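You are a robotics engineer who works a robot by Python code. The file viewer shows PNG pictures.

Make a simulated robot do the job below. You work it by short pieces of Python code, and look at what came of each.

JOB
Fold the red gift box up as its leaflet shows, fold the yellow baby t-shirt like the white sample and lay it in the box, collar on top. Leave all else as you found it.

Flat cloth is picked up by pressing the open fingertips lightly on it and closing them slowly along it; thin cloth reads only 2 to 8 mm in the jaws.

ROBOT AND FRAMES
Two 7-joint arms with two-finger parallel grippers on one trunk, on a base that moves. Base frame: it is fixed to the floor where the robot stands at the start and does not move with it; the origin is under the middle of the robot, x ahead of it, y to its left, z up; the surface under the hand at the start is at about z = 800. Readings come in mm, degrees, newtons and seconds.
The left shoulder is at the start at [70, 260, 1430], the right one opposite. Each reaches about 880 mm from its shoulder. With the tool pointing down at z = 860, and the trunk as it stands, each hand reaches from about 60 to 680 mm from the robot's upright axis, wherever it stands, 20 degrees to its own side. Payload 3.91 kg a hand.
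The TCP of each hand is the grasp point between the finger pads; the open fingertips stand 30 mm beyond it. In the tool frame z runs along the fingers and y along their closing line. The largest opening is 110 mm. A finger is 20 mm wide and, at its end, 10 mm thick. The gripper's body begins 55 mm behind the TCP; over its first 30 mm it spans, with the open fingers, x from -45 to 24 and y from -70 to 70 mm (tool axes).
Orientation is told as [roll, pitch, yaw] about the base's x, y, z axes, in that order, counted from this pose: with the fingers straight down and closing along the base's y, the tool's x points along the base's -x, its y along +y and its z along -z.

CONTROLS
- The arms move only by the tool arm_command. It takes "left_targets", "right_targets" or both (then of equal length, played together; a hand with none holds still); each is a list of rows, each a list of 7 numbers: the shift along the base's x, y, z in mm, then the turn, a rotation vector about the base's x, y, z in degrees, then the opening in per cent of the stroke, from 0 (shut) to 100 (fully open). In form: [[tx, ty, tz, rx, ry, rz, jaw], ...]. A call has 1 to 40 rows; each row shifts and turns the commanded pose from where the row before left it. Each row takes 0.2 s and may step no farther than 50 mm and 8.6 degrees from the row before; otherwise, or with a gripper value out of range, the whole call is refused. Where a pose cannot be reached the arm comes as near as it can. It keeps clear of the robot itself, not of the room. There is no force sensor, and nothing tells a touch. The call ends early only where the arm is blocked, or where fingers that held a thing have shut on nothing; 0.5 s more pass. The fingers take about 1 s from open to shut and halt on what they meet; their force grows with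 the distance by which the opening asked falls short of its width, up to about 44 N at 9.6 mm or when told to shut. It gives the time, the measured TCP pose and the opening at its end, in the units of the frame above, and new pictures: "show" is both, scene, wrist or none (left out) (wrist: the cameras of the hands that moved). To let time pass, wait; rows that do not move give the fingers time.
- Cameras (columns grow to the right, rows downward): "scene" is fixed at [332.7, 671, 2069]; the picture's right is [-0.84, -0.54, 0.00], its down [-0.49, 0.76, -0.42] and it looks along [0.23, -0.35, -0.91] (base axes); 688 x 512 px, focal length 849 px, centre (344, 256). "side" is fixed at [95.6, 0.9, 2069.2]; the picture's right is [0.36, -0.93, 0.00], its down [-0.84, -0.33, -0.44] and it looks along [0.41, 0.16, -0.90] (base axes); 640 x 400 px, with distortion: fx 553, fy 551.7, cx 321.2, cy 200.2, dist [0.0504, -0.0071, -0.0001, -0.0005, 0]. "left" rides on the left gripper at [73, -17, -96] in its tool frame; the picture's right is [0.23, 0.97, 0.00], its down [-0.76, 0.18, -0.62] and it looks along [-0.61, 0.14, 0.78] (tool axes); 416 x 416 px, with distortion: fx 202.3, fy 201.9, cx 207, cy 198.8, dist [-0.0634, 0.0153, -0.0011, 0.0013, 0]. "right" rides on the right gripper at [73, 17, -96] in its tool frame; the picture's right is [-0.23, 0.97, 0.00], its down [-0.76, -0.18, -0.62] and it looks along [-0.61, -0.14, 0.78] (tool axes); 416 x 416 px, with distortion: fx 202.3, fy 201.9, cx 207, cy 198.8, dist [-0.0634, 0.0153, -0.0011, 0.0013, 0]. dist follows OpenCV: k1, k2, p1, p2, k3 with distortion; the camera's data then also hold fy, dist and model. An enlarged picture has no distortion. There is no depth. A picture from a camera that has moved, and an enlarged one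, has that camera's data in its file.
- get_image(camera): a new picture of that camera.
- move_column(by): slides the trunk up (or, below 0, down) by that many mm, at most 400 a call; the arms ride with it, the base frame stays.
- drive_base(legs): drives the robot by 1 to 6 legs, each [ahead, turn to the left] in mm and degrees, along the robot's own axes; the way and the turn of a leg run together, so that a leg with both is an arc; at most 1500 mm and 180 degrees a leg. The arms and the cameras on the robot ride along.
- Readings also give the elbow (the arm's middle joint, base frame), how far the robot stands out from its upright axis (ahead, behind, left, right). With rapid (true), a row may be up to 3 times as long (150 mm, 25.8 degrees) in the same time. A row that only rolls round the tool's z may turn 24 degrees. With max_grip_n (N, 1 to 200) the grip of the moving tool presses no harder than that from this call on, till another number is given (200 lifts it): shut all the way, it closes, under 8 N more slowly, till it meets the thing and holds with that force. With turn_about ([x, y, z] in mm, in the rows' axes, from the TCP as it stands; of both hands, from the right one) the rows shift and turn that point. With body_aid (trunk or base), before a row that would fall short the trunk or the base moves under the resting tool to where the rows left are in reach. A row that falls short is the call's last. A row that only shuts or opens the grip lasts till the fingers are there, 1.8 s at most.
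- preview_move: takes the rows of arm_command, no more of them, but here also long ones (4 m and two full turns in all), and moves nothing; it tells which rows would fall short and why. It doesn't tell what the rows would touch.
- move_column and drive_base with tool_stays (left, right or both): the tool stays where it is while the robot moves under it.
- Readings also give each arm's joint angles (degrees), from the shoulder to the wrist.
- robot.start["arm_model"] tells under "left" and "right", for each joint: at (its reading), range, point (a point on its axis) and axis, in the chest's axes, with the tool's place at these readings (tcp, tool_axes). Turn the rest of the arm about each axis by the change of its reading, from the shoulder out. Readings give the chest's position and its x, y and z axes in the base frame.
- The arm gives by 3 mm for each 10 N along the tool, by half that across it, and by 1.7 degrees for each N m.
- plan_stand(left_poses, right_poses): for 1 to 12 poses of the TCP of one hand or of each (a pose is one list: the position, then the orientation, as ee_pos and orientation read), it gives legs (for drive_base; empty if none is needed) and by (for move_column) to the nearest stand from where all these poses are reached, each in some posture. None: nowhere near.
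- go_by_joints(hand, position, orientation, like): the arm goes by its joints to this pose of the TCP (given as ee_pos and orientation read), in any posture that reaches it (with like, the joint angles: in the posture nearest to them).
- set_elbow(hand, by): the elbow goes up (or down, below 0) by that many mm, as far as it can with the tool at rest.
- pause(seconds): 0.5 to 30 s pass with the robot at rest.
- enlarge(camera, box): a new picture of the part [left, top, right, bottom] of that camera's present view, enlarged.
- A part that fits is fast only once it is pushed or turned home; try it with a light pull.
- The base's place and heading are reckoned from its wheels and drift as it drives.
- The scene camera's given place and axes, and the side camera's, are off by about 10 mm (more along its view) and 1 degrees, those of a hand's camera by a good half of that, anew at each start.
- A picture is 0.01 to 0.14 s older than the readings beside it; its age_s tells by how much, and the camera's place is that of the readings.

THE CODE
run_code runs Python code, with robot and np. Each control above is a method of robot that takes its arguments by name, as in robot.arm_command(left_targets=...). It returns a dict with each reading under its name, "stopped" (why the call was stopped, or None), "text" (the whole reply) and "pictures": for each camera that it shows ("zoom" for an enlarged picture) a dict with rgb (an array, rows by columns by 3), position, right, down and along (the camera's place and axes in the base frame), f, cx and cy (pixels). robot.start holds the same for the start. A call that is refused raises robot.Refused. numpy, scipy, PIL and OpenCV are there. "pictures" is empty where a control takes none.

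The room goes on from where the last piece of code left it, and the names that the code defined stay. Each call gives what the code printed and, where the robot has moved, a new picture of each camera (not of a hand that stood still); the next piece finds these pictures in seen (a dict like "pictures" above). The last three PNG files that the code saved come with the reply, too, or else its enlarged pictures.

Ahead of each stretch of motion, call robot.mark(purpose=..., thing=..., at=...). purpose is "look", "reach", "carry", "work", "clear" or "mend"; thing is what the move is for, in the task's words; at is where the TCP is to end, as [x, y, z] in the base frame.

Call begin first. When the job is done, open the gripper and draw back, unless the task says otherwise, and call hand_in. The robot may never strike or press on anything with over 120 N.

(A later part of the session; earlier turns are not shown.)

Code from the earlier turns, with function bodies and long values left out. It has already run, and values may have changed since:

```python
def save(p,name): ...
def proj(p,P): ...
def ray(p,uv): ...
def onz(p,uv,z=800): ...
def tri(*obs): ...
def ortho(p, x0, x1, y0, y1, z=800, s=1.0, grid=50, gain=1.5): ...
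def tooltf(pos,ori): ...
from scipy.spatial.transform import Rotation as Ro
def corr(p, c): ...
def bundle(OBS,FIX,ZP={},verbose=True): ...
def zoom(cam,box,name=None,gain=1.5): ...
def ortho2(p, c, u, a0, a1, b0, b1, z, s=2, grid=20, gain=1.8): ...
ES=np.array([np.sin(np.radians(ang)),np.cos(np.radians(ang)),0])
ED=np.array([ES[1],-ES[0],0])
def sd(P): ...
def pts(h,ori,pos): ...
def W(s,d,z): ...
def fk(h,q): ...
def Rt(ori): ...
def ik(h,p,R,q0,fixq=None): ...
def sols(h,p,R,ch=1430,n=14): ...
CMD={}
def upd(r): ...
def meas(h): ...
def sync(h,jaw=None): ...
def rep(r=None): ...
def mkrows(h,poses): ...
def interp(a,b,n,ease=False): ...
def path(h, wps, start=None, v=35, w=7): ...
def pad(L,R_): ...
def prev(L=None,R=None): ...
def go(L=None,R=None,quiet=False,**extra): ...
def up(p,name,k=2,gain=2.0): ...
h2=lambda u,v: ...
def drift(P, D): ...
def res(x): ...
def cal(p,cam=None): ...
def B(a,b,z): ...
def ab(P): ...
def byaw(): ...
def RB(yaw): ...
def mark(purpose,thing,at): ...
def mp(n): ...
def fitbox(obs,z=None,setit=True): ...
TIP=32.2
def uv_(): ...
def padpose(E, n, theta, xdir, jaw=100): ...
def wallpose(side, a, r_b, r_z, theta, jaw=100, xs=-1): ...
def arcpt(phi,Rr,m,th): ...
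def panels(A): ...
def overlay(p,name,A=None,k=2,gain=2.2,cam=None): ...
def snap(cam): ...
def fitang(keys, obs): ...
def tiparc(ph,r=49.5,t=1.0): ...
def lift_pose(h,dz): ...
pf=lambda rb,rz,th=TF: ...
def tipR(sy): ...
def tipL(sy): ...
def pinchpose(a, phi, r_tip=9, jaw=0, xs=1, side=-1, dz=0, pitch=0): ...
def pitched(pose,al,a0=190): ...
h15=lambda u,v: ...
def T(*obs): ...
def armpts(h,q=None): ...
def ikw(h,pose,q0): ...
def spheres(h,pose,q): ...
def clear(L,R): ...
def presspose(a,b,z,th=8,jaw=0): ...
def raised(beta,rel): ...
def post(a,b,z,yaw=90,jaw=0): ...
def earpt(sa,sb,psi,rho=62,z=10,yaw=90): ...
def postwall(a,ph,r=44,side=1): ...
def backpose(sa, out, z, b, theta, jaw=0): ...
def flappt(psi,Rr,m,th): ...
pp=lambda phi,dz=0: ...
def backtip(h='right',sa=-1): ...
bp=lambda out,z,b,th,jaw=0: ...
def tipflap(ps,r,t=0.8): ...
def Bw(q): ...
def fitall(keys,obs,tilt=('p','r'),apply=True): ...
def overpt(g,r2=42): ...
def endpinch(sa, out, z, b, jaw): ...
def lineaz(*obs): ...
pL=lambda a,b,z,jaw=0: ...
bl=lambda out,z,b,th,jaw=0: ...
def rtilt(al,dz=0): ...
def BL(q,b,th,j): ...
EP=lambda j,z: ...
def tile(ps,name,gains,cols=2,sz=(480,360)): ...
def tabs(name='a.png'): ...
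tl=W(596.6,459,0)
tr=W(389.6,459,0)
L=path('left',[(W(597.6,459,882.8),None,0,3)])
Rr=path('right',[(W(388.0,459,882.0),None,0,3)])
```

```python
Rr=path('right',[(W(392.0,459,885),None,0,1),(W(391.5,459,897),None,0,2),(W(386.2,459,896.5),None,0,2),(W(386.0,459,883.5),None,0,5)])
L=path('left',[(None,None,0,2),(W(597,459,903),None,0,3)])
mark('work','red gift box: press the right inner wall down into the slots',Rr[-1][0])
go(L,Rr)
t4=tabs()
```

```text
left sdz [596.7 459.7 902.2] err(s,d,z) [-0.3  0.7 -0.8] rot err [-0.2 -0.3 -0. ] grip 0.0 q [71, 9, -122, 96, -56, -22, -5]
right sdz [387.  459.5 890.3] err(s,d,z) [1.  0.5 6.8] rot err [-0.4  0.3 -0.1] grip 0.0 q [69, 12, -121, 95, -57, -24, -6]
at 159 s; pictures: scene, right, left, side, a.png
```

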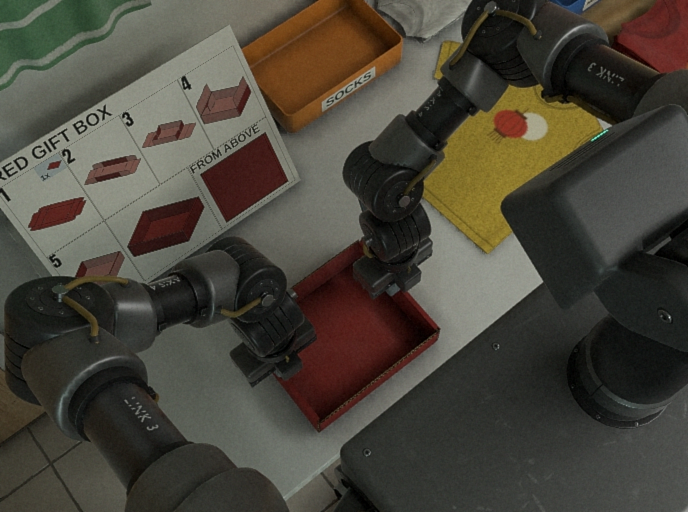

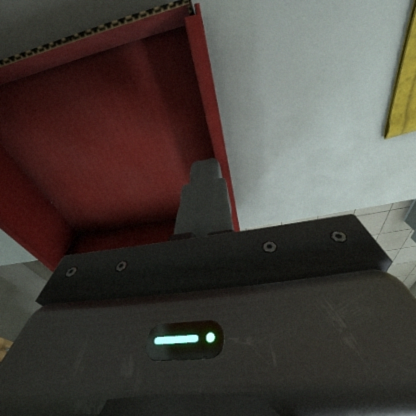

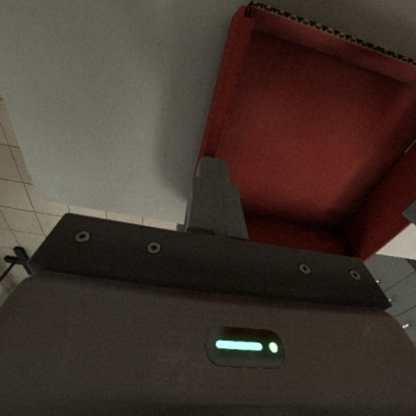

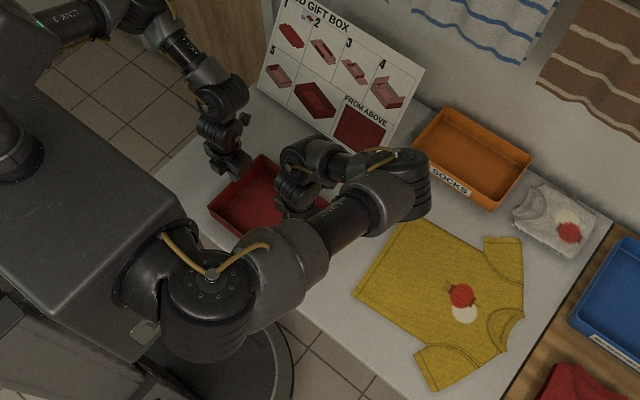

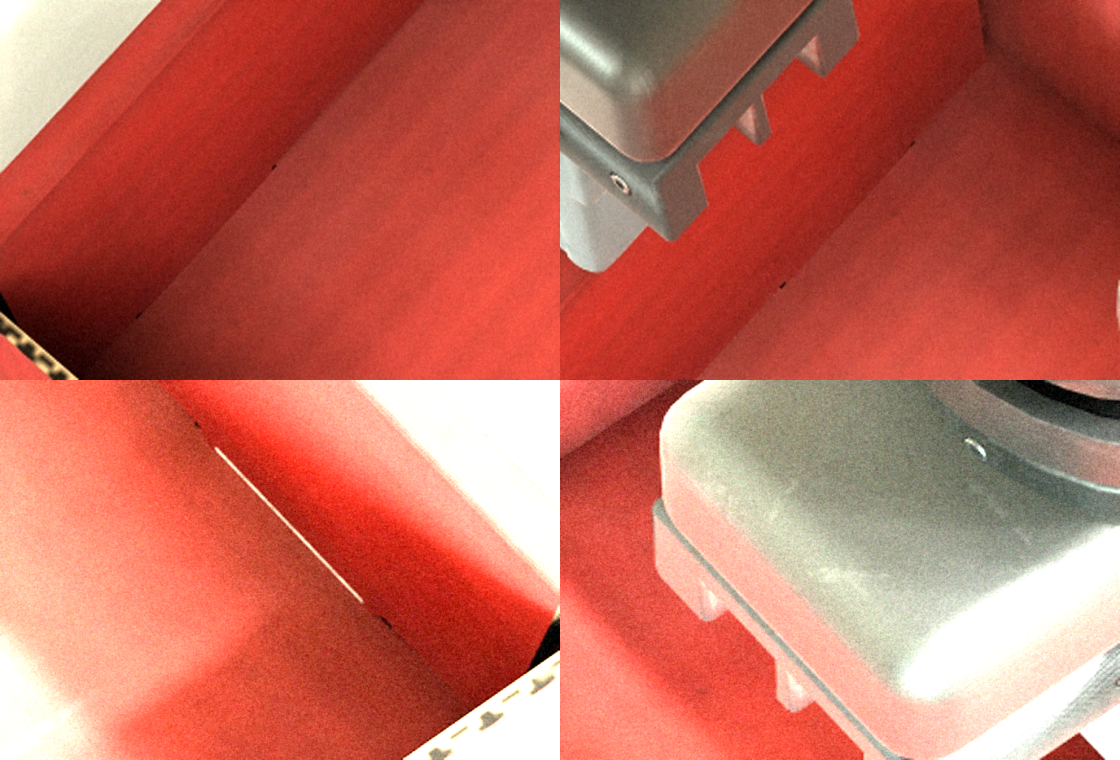

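```python
c=zoom('right',[170,120,230,180],'c.png',2.5)
Rr=path('right',[(W(386.5,459,897),None,0,2),(W(381.0,459,897),None,0,2),(W(381.0,459,882.6),None,0,5)])
L=path('left',[(W(594.5,459,896),None,0,2),(W(594.5,459,888.5),None,0,3)])
go(L,Rr)
t4=tabs()
b=zoom('right',[170,120,230,180],'b.png',2.5)
```

```text
left sdz [594.2 460.3 891.1] err(s,d,z) [-0.3  1.3  2.6] rot err [-0.2 -0.3 -0. ] grip 0.0 q [70, 9, -123, 94, -56, -22, -6]
right sdz [382.1 458.6 890.1] err(s,d,z) [ 1.1 -0.4  7.5] rot err [-0.3  0.1 -0.1] grip 0.0 q [69, 12, -122, 96, -56, -24, -7]
at 161 s; pictures: scene, right, left, side, c.png, a.png, b.png
```

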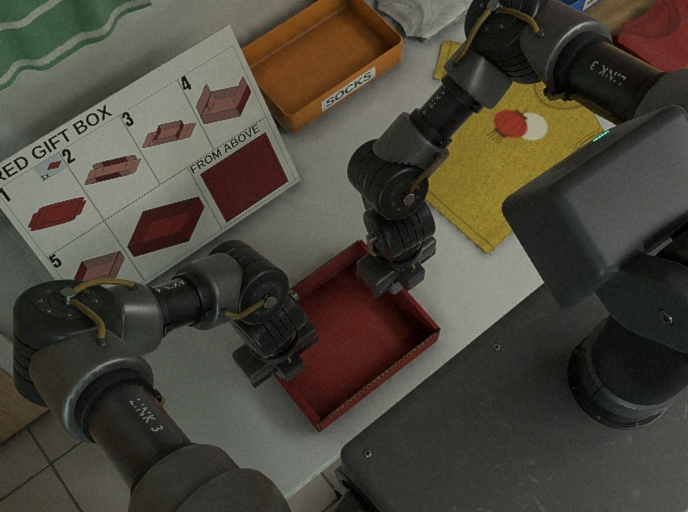

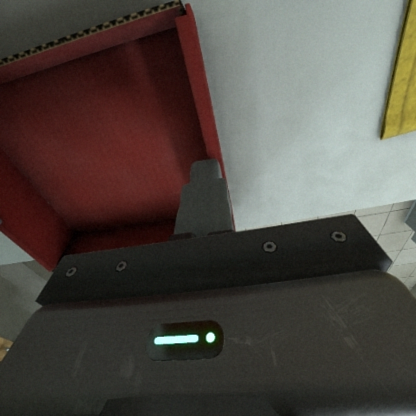

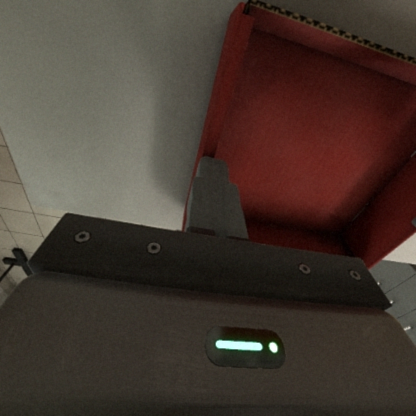

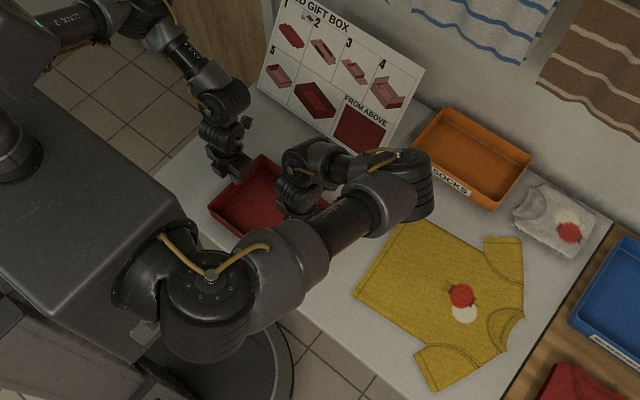

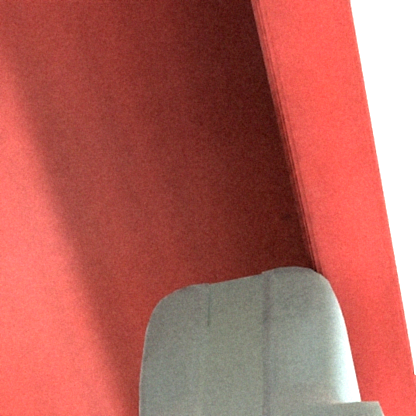

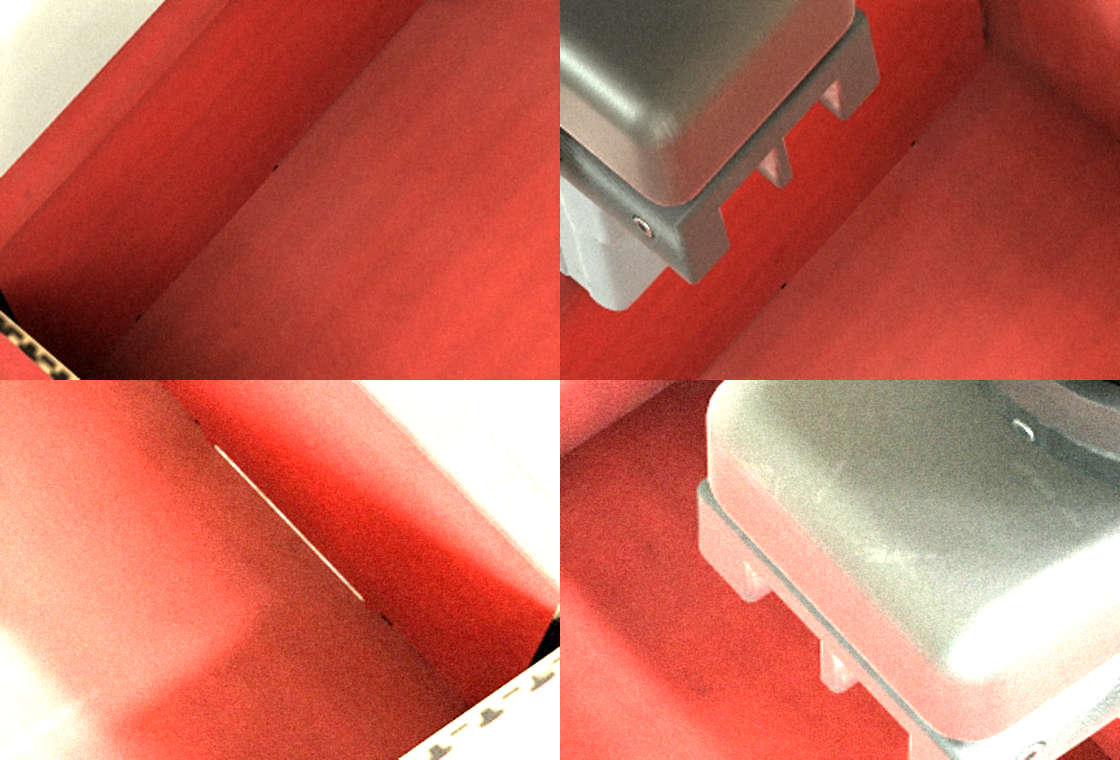

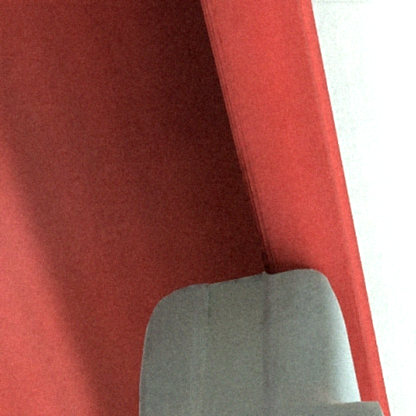

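```python
b=zoom('left',[376,110,416,175],'b.png',2.5); c=zoom('right',[0,130,90,240],'c.png',2.5); a=zoom('scene',[404,316,424,334],'a.png',4)
```

```text
at 161 s; pictures: b.png, c.png, a.png
```

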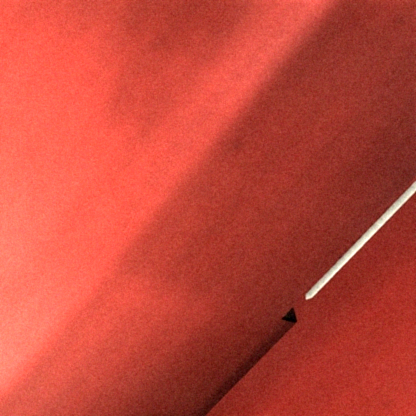

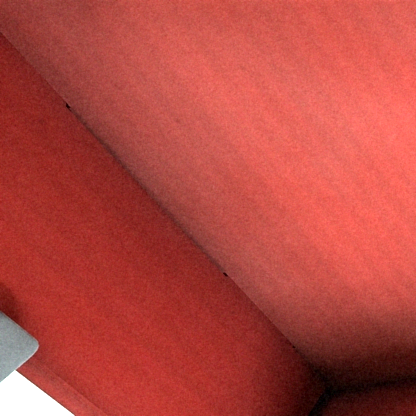

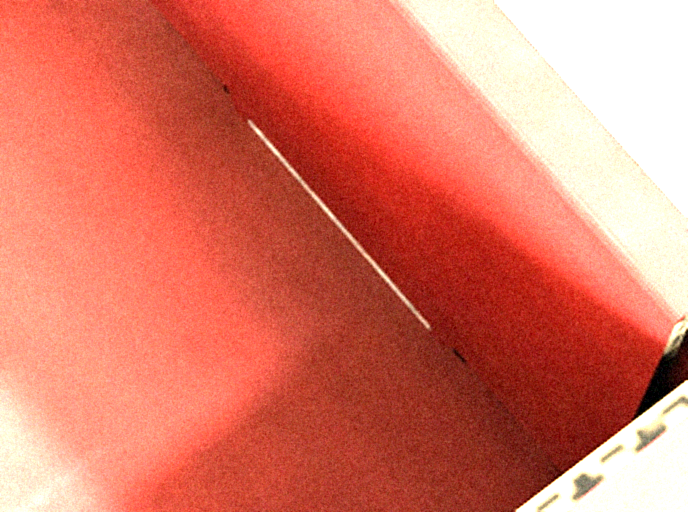

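```python
Rr=path('right',[(W(381.5,459,880.3),None,0,3)])
go(None,Rr)
b=zoom('left',[376,110,416,175],'b.png',2.5); a=zoom('scene',[404,316,424,334],'a.png',4)
```

```text
left sdz [594.2 460.3 891.1] err(s,d,z) [-0.3  1.3  2.6] rot err [-0.2 -0.5 -0. ] grip 0.0 q [70, 9, -123, 94, -56, -22, -6]
right sdz [382.1 458.6 889.5] err(s,d,z) [ 0.6 -0.4  9.2] rot err [-0.4  0.1 -0. ] grip 0.0 q [69, 12, -122, 96, -56, -24, -7]
at 162 s; pictures: scene, side, b.png, a.png
```

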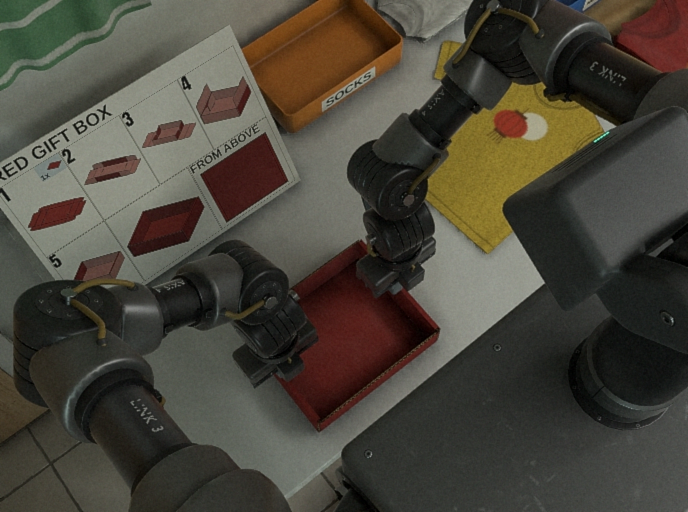

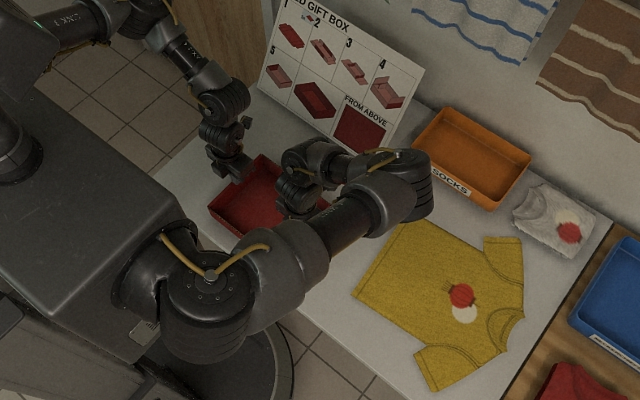

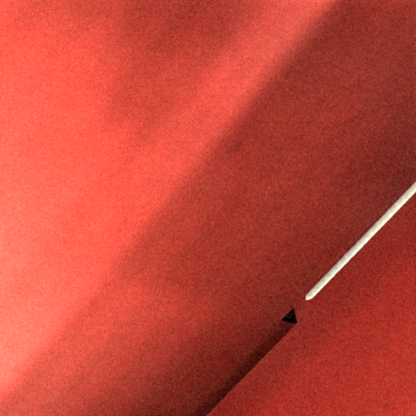

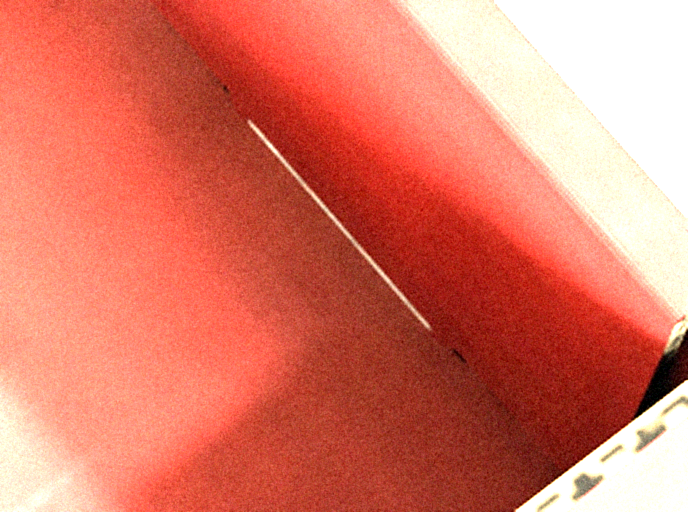

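```python
a=zoom('scene',[306,412,330,434]); b=zoom('scene',[424,320,448,342]); c=zoom('left',[222,0,262,40]); d=zoom('right',[168,0,208,40])
tile([a,b,c,d],'a.png',[2.5,2.5,2.5,2],sz=(560,480))
e=zoom('left',[190,120,250,180],'b.png',2.5); f=zoom('right',[170,120,230,180],'c.png',2.5)
```

```text
at 162 s; pictures: a.png, b.png, c.png
```

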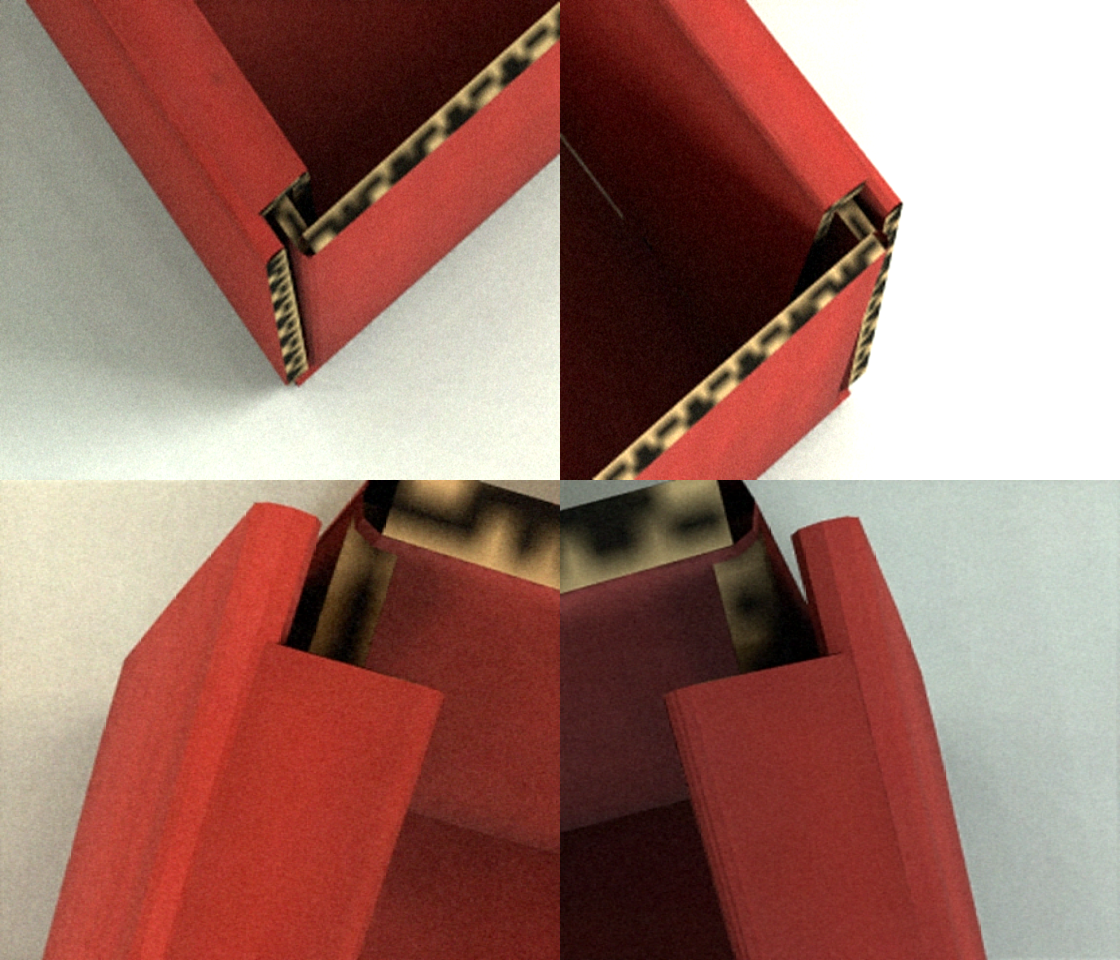

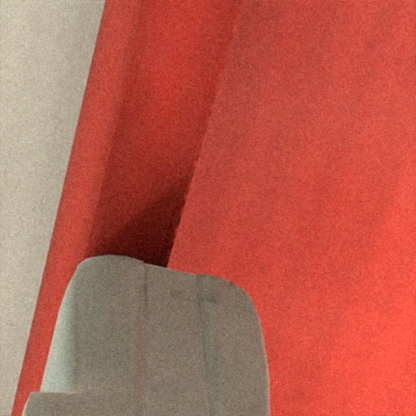

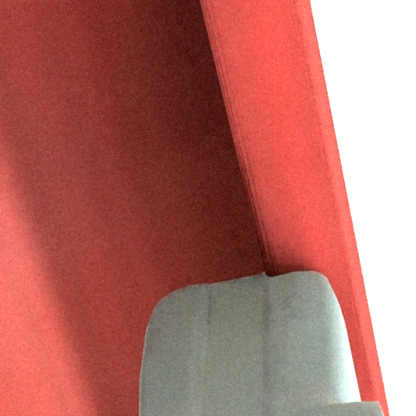

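```python
def tipP(s,d,ztip,R,jaw=0): return (W(s,d,ztip)-R[:,2]*TIP,R,jaw)
Rw=Ro.from_rotvec(ED*np.radians(-6)).as_matrix()@RB(180)
print(sd(Rw[:,2]*100))
zt=891.7-TIP
Rr=path('right',[(W(382,459,893),None,0,2),tipP(383.9,459,zt+4,Rw)+(2,),tipP(383.9,459,zt-11.3,Rw)+(6,)])
print(clear(None,Rr))
```

```text
[-10.5  -0.  -99.5]
gap [60, 60, 54, 47, 47, 47, 48, 48, 48, 48] end q [  70    9 -123   94  -55  -22   -7] [  68    7 -122   90  -62  -23   -4]
47
at 162 s; pictures: none, as the robot has not moved
```

```python
mark('work','red gift box: press the right inner wall down into the slots',Rr[-1][0])
go(None,Rr)
b=zoom('left',[376,110,416,175],'b.png',2.5); a=zoom('scene',[404,316,424,334],'a.png',4); f=zoom('right',[170,120,230,180],'c.png',2.5)
```

```text
left sdz [594.5 460.3 891.1] err(s,d,z) [-0.   1.3  2.6] rot err [-0.3 -0.4 -0. ] grip 0.0 q [70, 9, -123, 94, -56, -22, -6]
right sdz [389.8 458.6 889.3] err(s,d,z) [ 2.6 -0.4  9.1] rot err [-0.4  0.1 -0.1] grip 0.0 q [69, 6, -122, 92, -63, -22, -2]
at 164 s; pictures: scene, right, side, b.png, a.png, c.png
```

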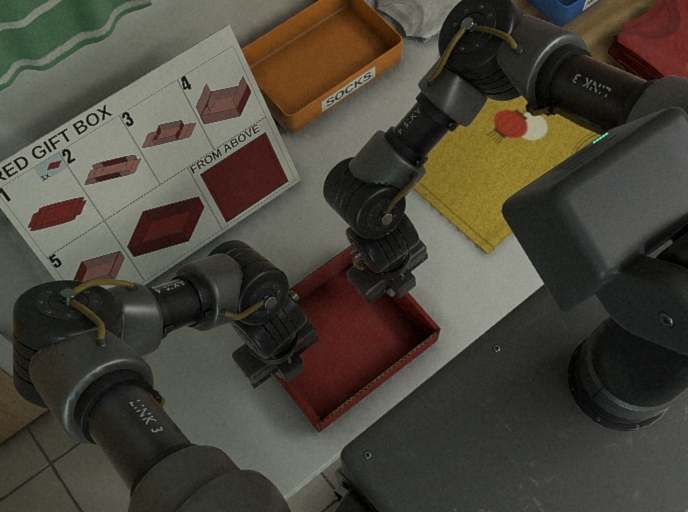

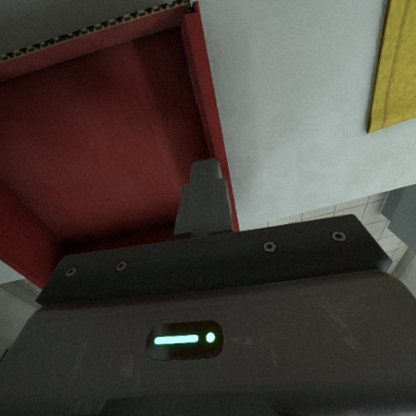

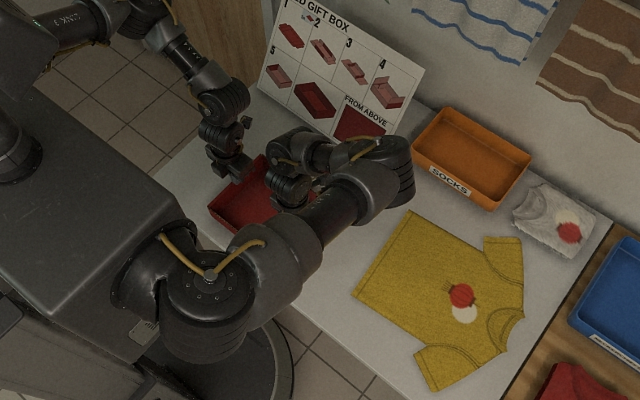

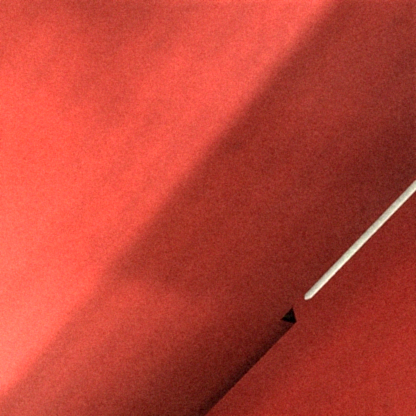

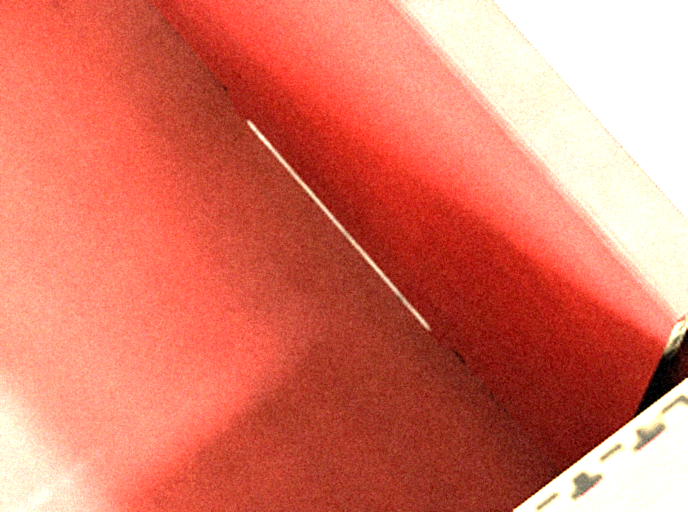

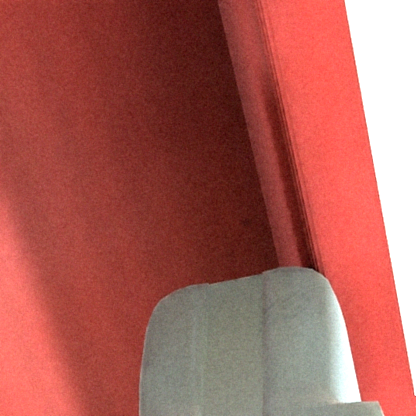

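```python
def tiltD(deg,R): return Ro.from_rotvec(ED*np.radians(deg)).as_matrix()@R   # + : fingers point to +s
def gpts(h,pose):
    p,R,j=pose; P=[]
    def bx(x0,x1,y0,y1,z0,z1,st=8):
        xs=np.linspace(x0,x1,max(2,int((x1-x0)/st)+1)); ys=np.linspace(y0,y1,max(2,int((y1-y0)/st)+1)); zs=np.linspace(z0,z1,max(2,int((z1-z0)/st)+1))
        G=np.stack(np.meshgrid(xs,ys,zs,indexing='ij'),-1).reshape(-1,3)
        k=(np.isin(G[:,0],[x0,x1])|np.isin(G[:,1],[y0,y1])|np.isin(G[:,2],[z0,z1])); P.append(G[k])
    w=j*.55
    for s_ in(1,-1):
        a,b_=sorted([s_*w,s_*(w+11)]); bx(-10,10,a,b_,0,TIP,5); a,b_=sorted([s_*w,s_*(w+22)]); bx(-13,13,a,b_,-55,0,6)
    bx(-26,26,-70,70,-102,-55); bx(-50,-24,-24,24,-102,-55); bx(-42,42,-42,42,-170,-100)
    cy=-17 if h=='left' else 17
    bx(55,100,cy-20,cy+20,-125,-85); bx(20,60,cy-12,cy+12,-125,-100)
    return np.vstack(P)@R.T+p
from scipy.spatial import cKDTree
def ggap(L,R):
    L=L or [CMD['left']];R=R or [CMD['right']]; L,R,n=pad(L,R)
    return [int(cKDTree(gpts('left',a)).query(gpts('right',b))[0].min()) for a,b in zip(L,R)]
Ro20=tiltD(20,RB(180)); Rl46=tiltD(-46,RB(-180))
print(sd(Ro20[:,2]*100),sd(Rl46[:,2]*100))
zr=891.7-TIP+2.8
Rr=path('right',[(W(388,459,893.5),None,0,2),tipP(385.4,459,zr+5,Ro20)+(4,),tipP(386.2,459,zr-7.5,Ro20)+(4,)])
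L=path('left',[(W(592,459,905),None,0,2),tipP(520,459,880,tiltD(-20,RB(-180)))+(3,),tipP(440,459,845,tiltD(-42,RB(-180)))+(3,),tipP(400,459,821,Rl46)+(2,),tipP(390,459,819,Rl46)+(2,)])
print(len(L),len(Rr)); print(clear(L,Rr)); print(ggap(L,Rr)); prev(L,Rr)
for q in L:
    G=gpts('left',q); S=np.stack([G@ES,G@ED,G[:,2]],1); low=S[S[:,2]<864]
    print(S[:,2].min().round(), (low.min(0).round(),low.max(0).round()) if len(low) else None)
```

```text
[ 34.2  -0.  -94. ] [-71.9  -0.  -69.5]
12 10
gap [47, 45, 45, 45, 46, 45, 33, 22, 10, 0, -2, -5] end q [  53    6 -123   71   -4   -1  -34] [  66   27 -122   99  -30  -19  -28]
-5
[55, 53, 54, 54, 54, 49, 36, 26, 19, 11, 6, 1]
preview: every row is in reach
865.0 None
873.0 None
873.0 None
875.0 None
876.0 None
863.0 (array([503., 449., 863.]), array([503., 469., 863.]))
850.0 (array([457., 449., 850.]), array([485., 469., 864.]))
838.0 (array([432., 433., 838.]), array([550., 485., 864.]))
825.0 (array([412., 433., 825.]), array([544., 485., 864.]))
813.0 (array([392., 433., 813.]), array([545., 485., 864.]))
812.0 (array([387., 409., 812.]), array([540., 485., 864.]))
811.0 (array([382., 409., 811.]), array([535., 485., 864.]))
at 164 s; pictures: scene, side
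```

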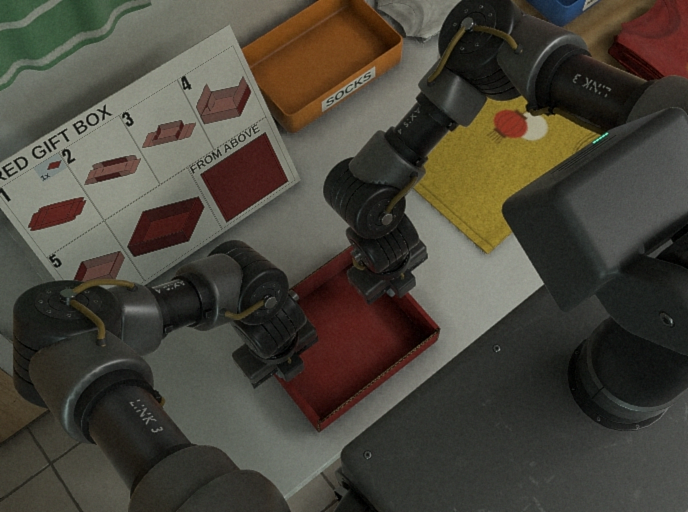

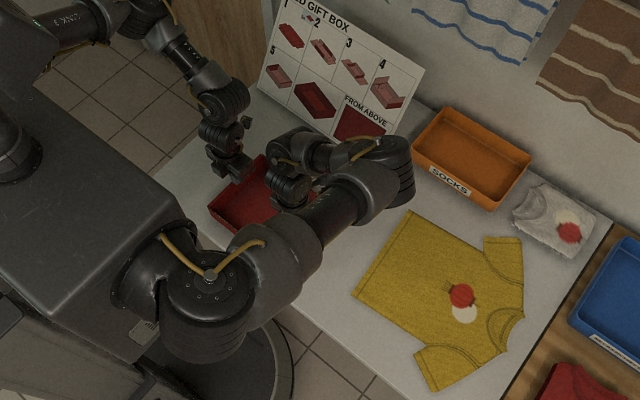

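```python
def closest(a,b):
    A=gpts('left',a);B_=gpts('right',b); d,i=cKDTree(A).query(B_); k=d.argmin(); return d[k].round(1),sd(A[i[k]]),sd(B_[k]),((A[i[k]]-a[0])@a[1]).round(),((B_[k]-b[0])@b[1]).round()
print(closest(L[-1],Rr[-1]))
for tr_ in (20,25,30):
  for tl_ in (46,50,54):
    for h_ in (812,818):
        a=list(tipP(381,459,h_,tiltD(-tl_,RB(-180)))); b=list(tipP(386,459,861,tiltD(tr_,RB(180))))
        print(tr_,tl_,h_,ggap([a],[b]),gpts('left',a)[:,2].min().round(), (gpts('left',a)[(gpts('left',a)-a[0])@a[1][:,2]<-54][:,2].min()).round())
```

```text
(np.float64(1.9), array([397.9, 458.9, 857.2]), array([396.5, 459. , 858.6]), array([ 0., 22., -0.]), array([  0., -11.,  32.]))
20 46 812 [6] 804.0 822.0
20 46 818 [1] 810.0 828.0
20 50 812 [8] 804.0 814.0
20 50 818 [4] 810.0 820.0
20 54 812 [11] 803.0 807.0
20 54 818 [6] 809.0 813.0
25 46 812 [6] 804.0 822.0
25 46 818 [1] 810.0 828.0
25 50 812 [9] 804.0 814.0
25 50 818 [5] 810.0 820.0
25 54 812 [12] 803.0 807.0
25 54 818 [7] 809.0 813.0
30 46 812 [7] 804.0 822.0
30 46 818 [2] 810.0 828.0
30 50 812 [10] 804.0 814.0
30 50 818 [6] 810.0 820.0
30 54 812 [13] 803.0 807.0
30 54 818 [8] 809.0 813.0
at 164 s; pictures: none, as the robot has not moved
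```

```python
Ro25=tiltD(25,RB(180)); Rl47=tiltD(-47,RB(-180))
zr=891.7-TIP+3.5
Rr=path('right',[(W(388,459,894),None,0,2),tipP(385.3,463,zr+5,Ro25)+(4,),tipP(386.3,463,zr-7.5,Ro25)+(4,)])
L=path('left',[(W(592,459,905),None,0,2),tipP(530,450,880,tiltD(-20,RB(-180)))+(3,),tipP(455,438,848,tiltD(-42,RB(-180)))+(3,),tipP(412,432,822,Rl47)+(2,),tipP(394,432,817,Rl47)+(2,)])
Lf=[list(tipP(381,432,813,Rl47))]
c1=clear(L+Lf,Rr); g=ggap(L+Lf,Rr); print(g)
for q in L+Lf:
    G=gpts('left',q); S=np.stack([G@ES,G@ED,G[:,2]],1); low=S[S[:,2]<864]
    print(S[:,2].min().round(), (low.min(0).round(),low.max(0).round()) if len(low) else None)
if min(g)>12 and prev(L,Rr):
    mark('work','red gift box: press right inner wall out and its top down',L[-1][0])
    go(L,Rr)
    a=zoom('scene',[370,270,450,350],'a.png',3); b=zoom('left',[100,60,330,290],'b.png',2.5); f=zoom('right',[170,120,230,180],'c.png',2.5)
```

```text
gap [47, 45, 50, 57, 64, 68, 57, 48, 35, 25, 19, 13, 7] end q [  50    6 -123   73   -2   -4  -36] [  65   29 -122   99  -25  -15  -33]
[55, 53, 60, 64, 69, 70, 59, 50, 36, 25, 17, 11, 8]
865.0 None
873.0 None
873.0 None
875.0 None
876.0 None
864.0 (array([514., 436., 864.]), array([515., 456., 864.]))
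852.0 (array([475., 432., 852.]), array([495., 452., 864.]))
841.0 (array([447., 425., 841.]), array([497., 451., 864.]))
827.0 (array([426., 409., 827.]), array([558., 461., 863.]))
814.0 (array([404., 382., 814.]), array([558., 458., 864.]))
811.0 (array([395., 382., 811.]), array([549., 458., 864.]))
809.0 (array([386., 382., 809.]), array([540., 458., 864.]))
805.0 (array([373., 382., 805.]), array([527., 458., 864.]))
at 164 s; pictures: none, as the robot has not moved
```

```python
a_=list(tipP(385.5,432,815,Rl47)); b_=list(tipP(385.3,463,zr-1.5,Ro25)); print(closest(a_,b_)); c2=clear([a_],[b_])
if closest(a_,b_)[0]>12 and c2>10 and prev(L,Rr):
    mark('work','red gift box: press right inner wall out and its top down',L[-1][0])
    go(L,Rr)
    a=zoom('scene',[370,270,450,350],'a.png',3); b=zoom('left',[100,60,330,290],'b.png',2.5); f=zoom('right',[170,120,230,180],'c.png',2.5)
```

```text
(np.float64(12.1), array([402.9, 444.9, 861.4]), array([395.3, 453. , 866.2]), array([ 13.,  22., -12.]), array([-10., -11.,  32.]))
gap [13] end q [  51    6 -123   74   -2   -4  -36] [  66   30 -122  100  -25  -15  -32]
preview: every row is in reach
left sdz [416.9 432.8 837.4] err(s,d,z) [-0.6  0.8 -1.6] rot err [ 0.3 -0.1  0.1] grip 0.0 q [47, 10, -115, 76, -7, -5, -42]
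right sdz [373.3 463.4 884.6] err(s,d,z) [ 0.6  0.4 -0.1] rot err [-0.2  0.4  0.2] grip 0.0 q [63, 30, -118, 99, -28, -16, -34]
at 167 s; pictures: scene, right, left, side, a.png, b.png, c.png
```

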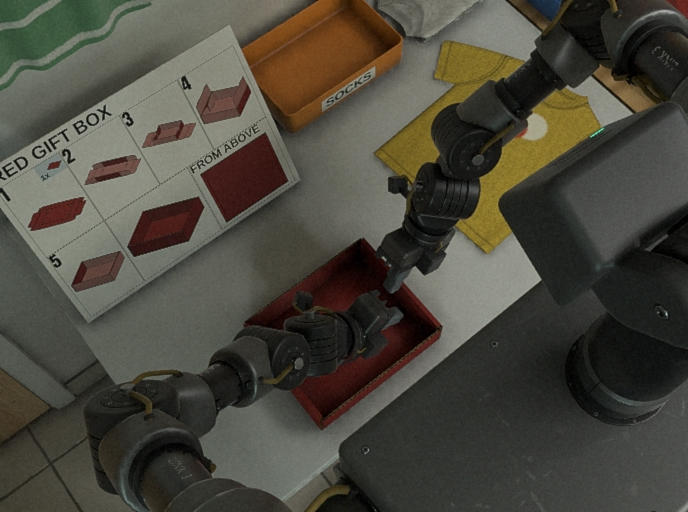

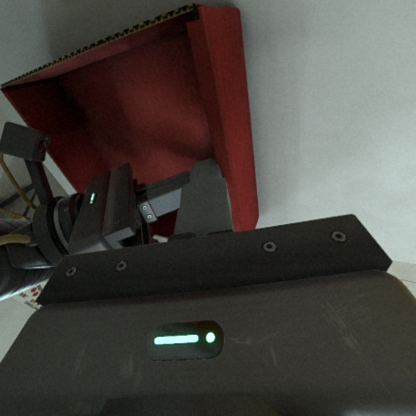

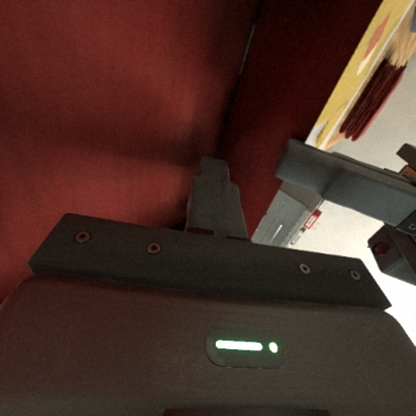

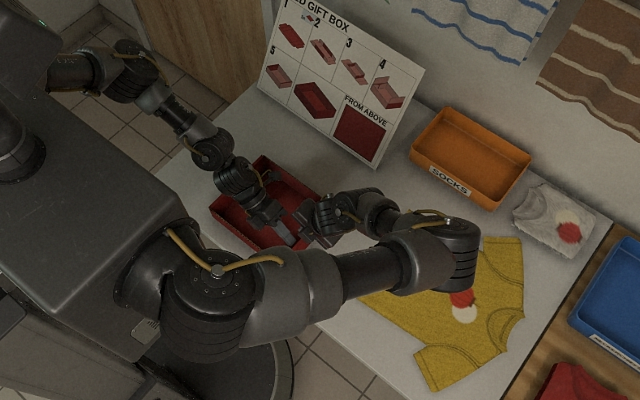

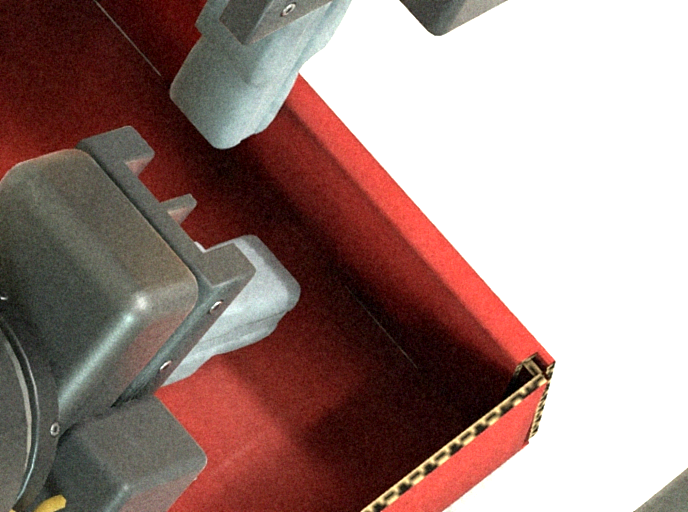

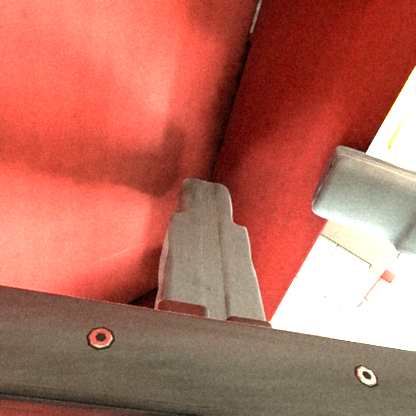

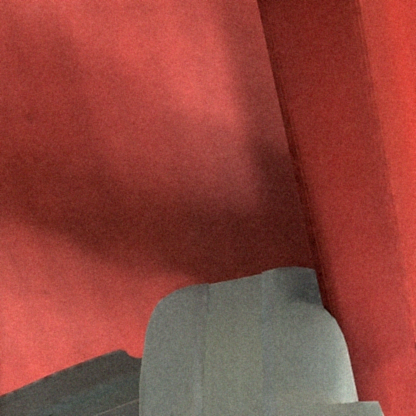

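```python
q=cal(f)
for uv in [(258,0),(314,268),(358,0),(392,268)]: print(uv,sd(onz(q,np.array(uv),859.5)))
print('finger corners',[sd(onz(q,np.array(uv),857)) for uv in [(150,305),(238,278),(315,270)]], 'tip',sd(meas('right')[0]+meas('right')[1][:,2]*TIP))
b2=zoom('left',[180,30,310,200],'b.png',3.5)
a2=zoom('scene',[300,230,460,440],'a.png',2.5)
```

```text
(258, 0) [375.1 503.7 859.5]
(314, 268) [375.3 477.2 859.5]
(358, 0) [365.7 503.  859.5]
(392, 268) [367.  477.3 859.5]
finger corners [array([397.8, 470.8, 857. ]), array([385.8, 474.4, 857. ]), array([376.6, 475.5, 857. ])] tip [386.8 463.2 855.3]
at 167 s; pictures: b.png, a.png
```

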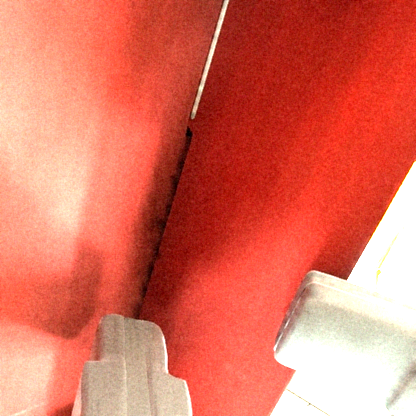

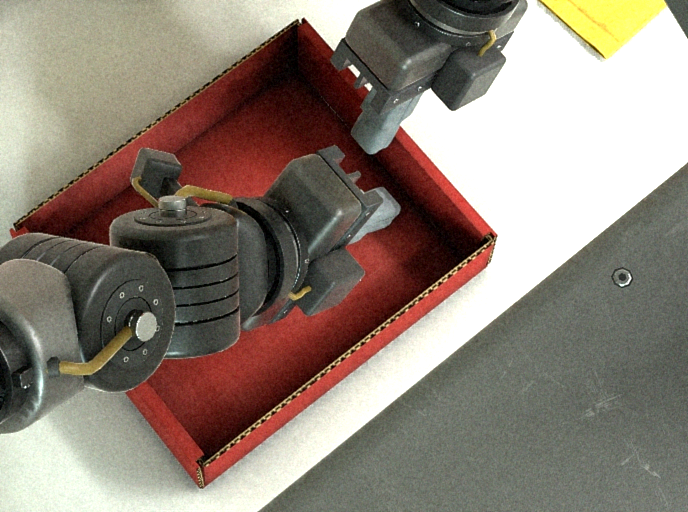

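```python
Rr=path('right',[tipP(386,463,zr+6,Ro25)+(2,),tipP(380.3,463,zr+4,Ro25)+(2,),tipP(381.0,463,zr-7.5,Ro25)+(4,)])
L=path('left',[tipP(388,432,817,Rl47)+(8,)])
print(ggap(L,Rr))
go(L,Rr)
f=zoom('right',[170,120,230,180],'c.png',2.5); b2=zoom('left',[180,30,310,200],'b.png',3.5)
q=cal(f)
```

```text
[15, 19, 19, 20, 17, 15, 13, 11]
left sdz [411.9 433.7 837.4] err(s,d,z) [ 0.3  1.7 -1.6] rot err [ 0.2 -0.1  0.1] grip 0.0 q [47, 9, -114, 75, -8, -5, -42]
right sdz [368.3 463.6 884.6] err(s,d,z) [ 0.9  0.6 -0.1] rot err [-0.2  0.4  0.2] grip 0.0 q [63, 31, -118, 99, -28, -16, -35]
at 170 s; pictures: scene, right, left, side, c.png, b.png
```

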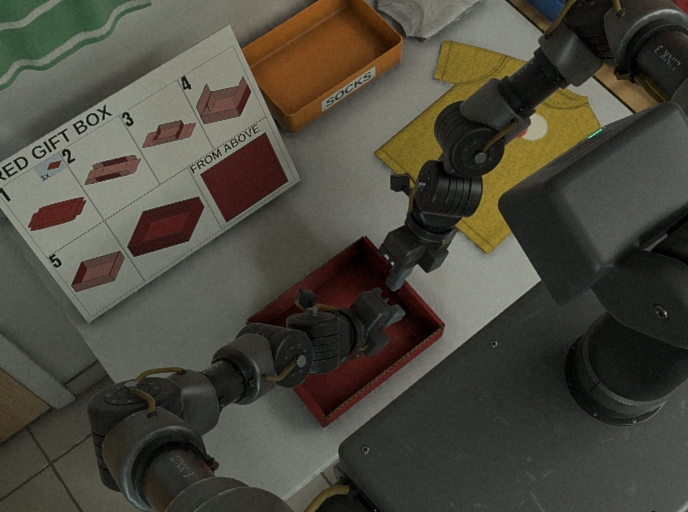

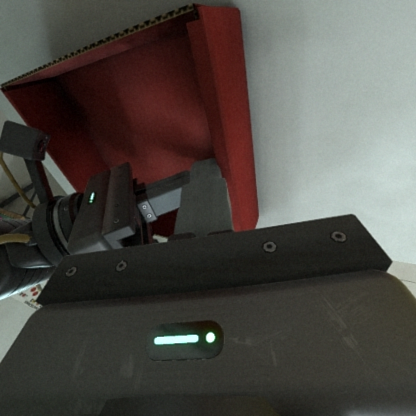

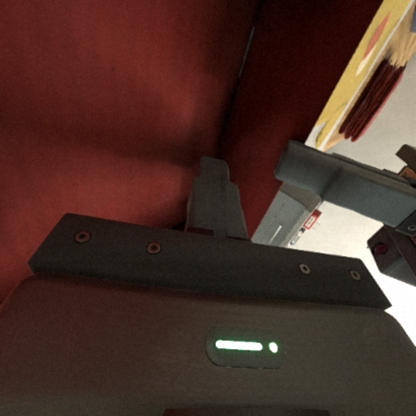

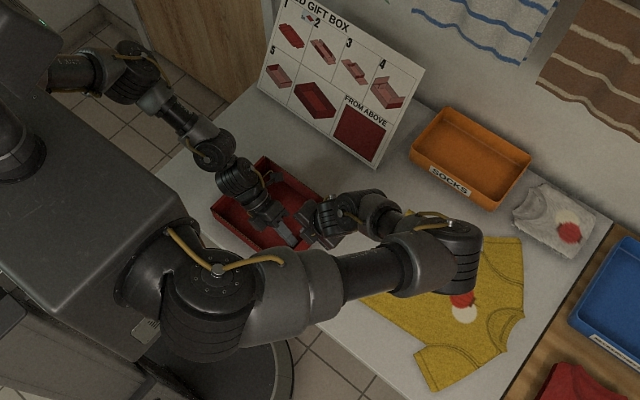

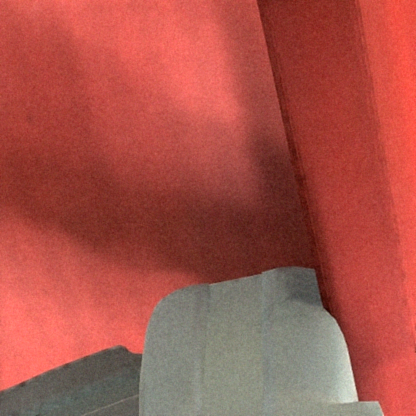

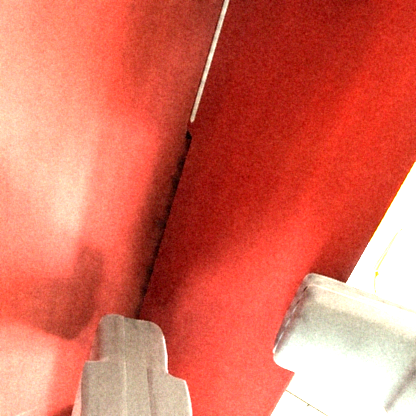

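```python
q=cal(b2)
for uv in [(191,130),(143,312),(210,60)]: print('foot',sd(onz(q,np.array(uv),801.5)))
for uv in [(350,276),(414,166)]: print('top edge',sd(onz(q,np.array(uv),859)))
for h in ('left','right'):
    p,R=meas(h); print(h,sd(p+R[:,2]*TIP))
a=zoom('left',[255,115,335,195],'a.png',3); c=zoom('scene',[378,270,428,330],'c.png',3); d=zoom('side',[265,200,325,255],'b.png',3)
```

```text
foot [365.  491.9 801.5]
foot [361.9 431.6 801.5]
foot [365.6 508.7 801.5]
top edge [351.5 470.8 859. ]
top edge [349.7 500.  859. ]
left [388.4 433.8 815.4]
right [381.8 463.4 855.3]
at 170 s; pictures: a.png, c.png, b.png
```

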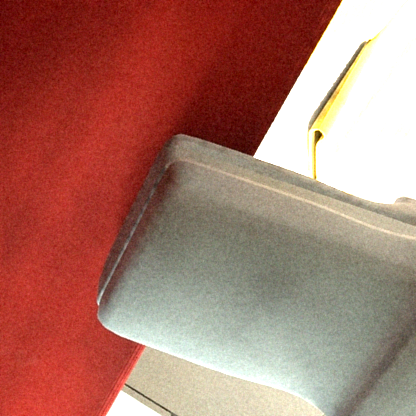

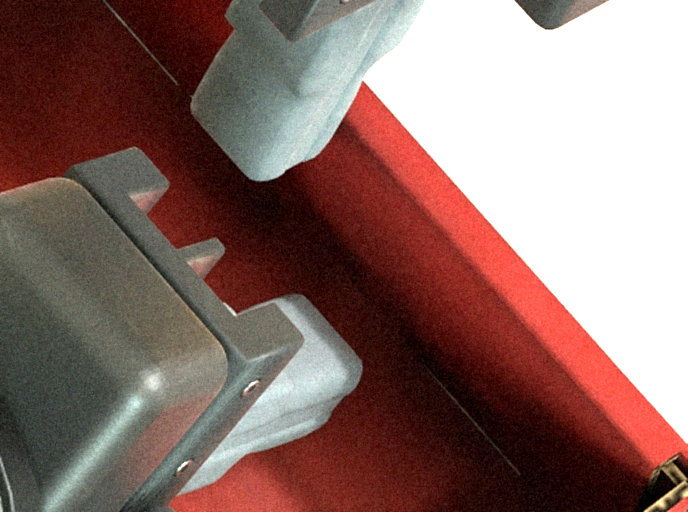

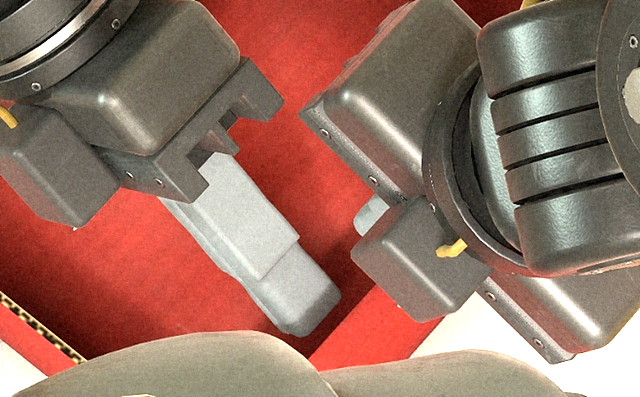

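```python
a=zoom('right',[170,0,250,60],'a.png',2.5); c=zoom('scene',[352,230,384,258],'c.png',2.5); d=zoom('left',[230,0,416,186],'b.png',2.5)
```

```text
at 170 s; pictures: a.png, c.png, b.png
```

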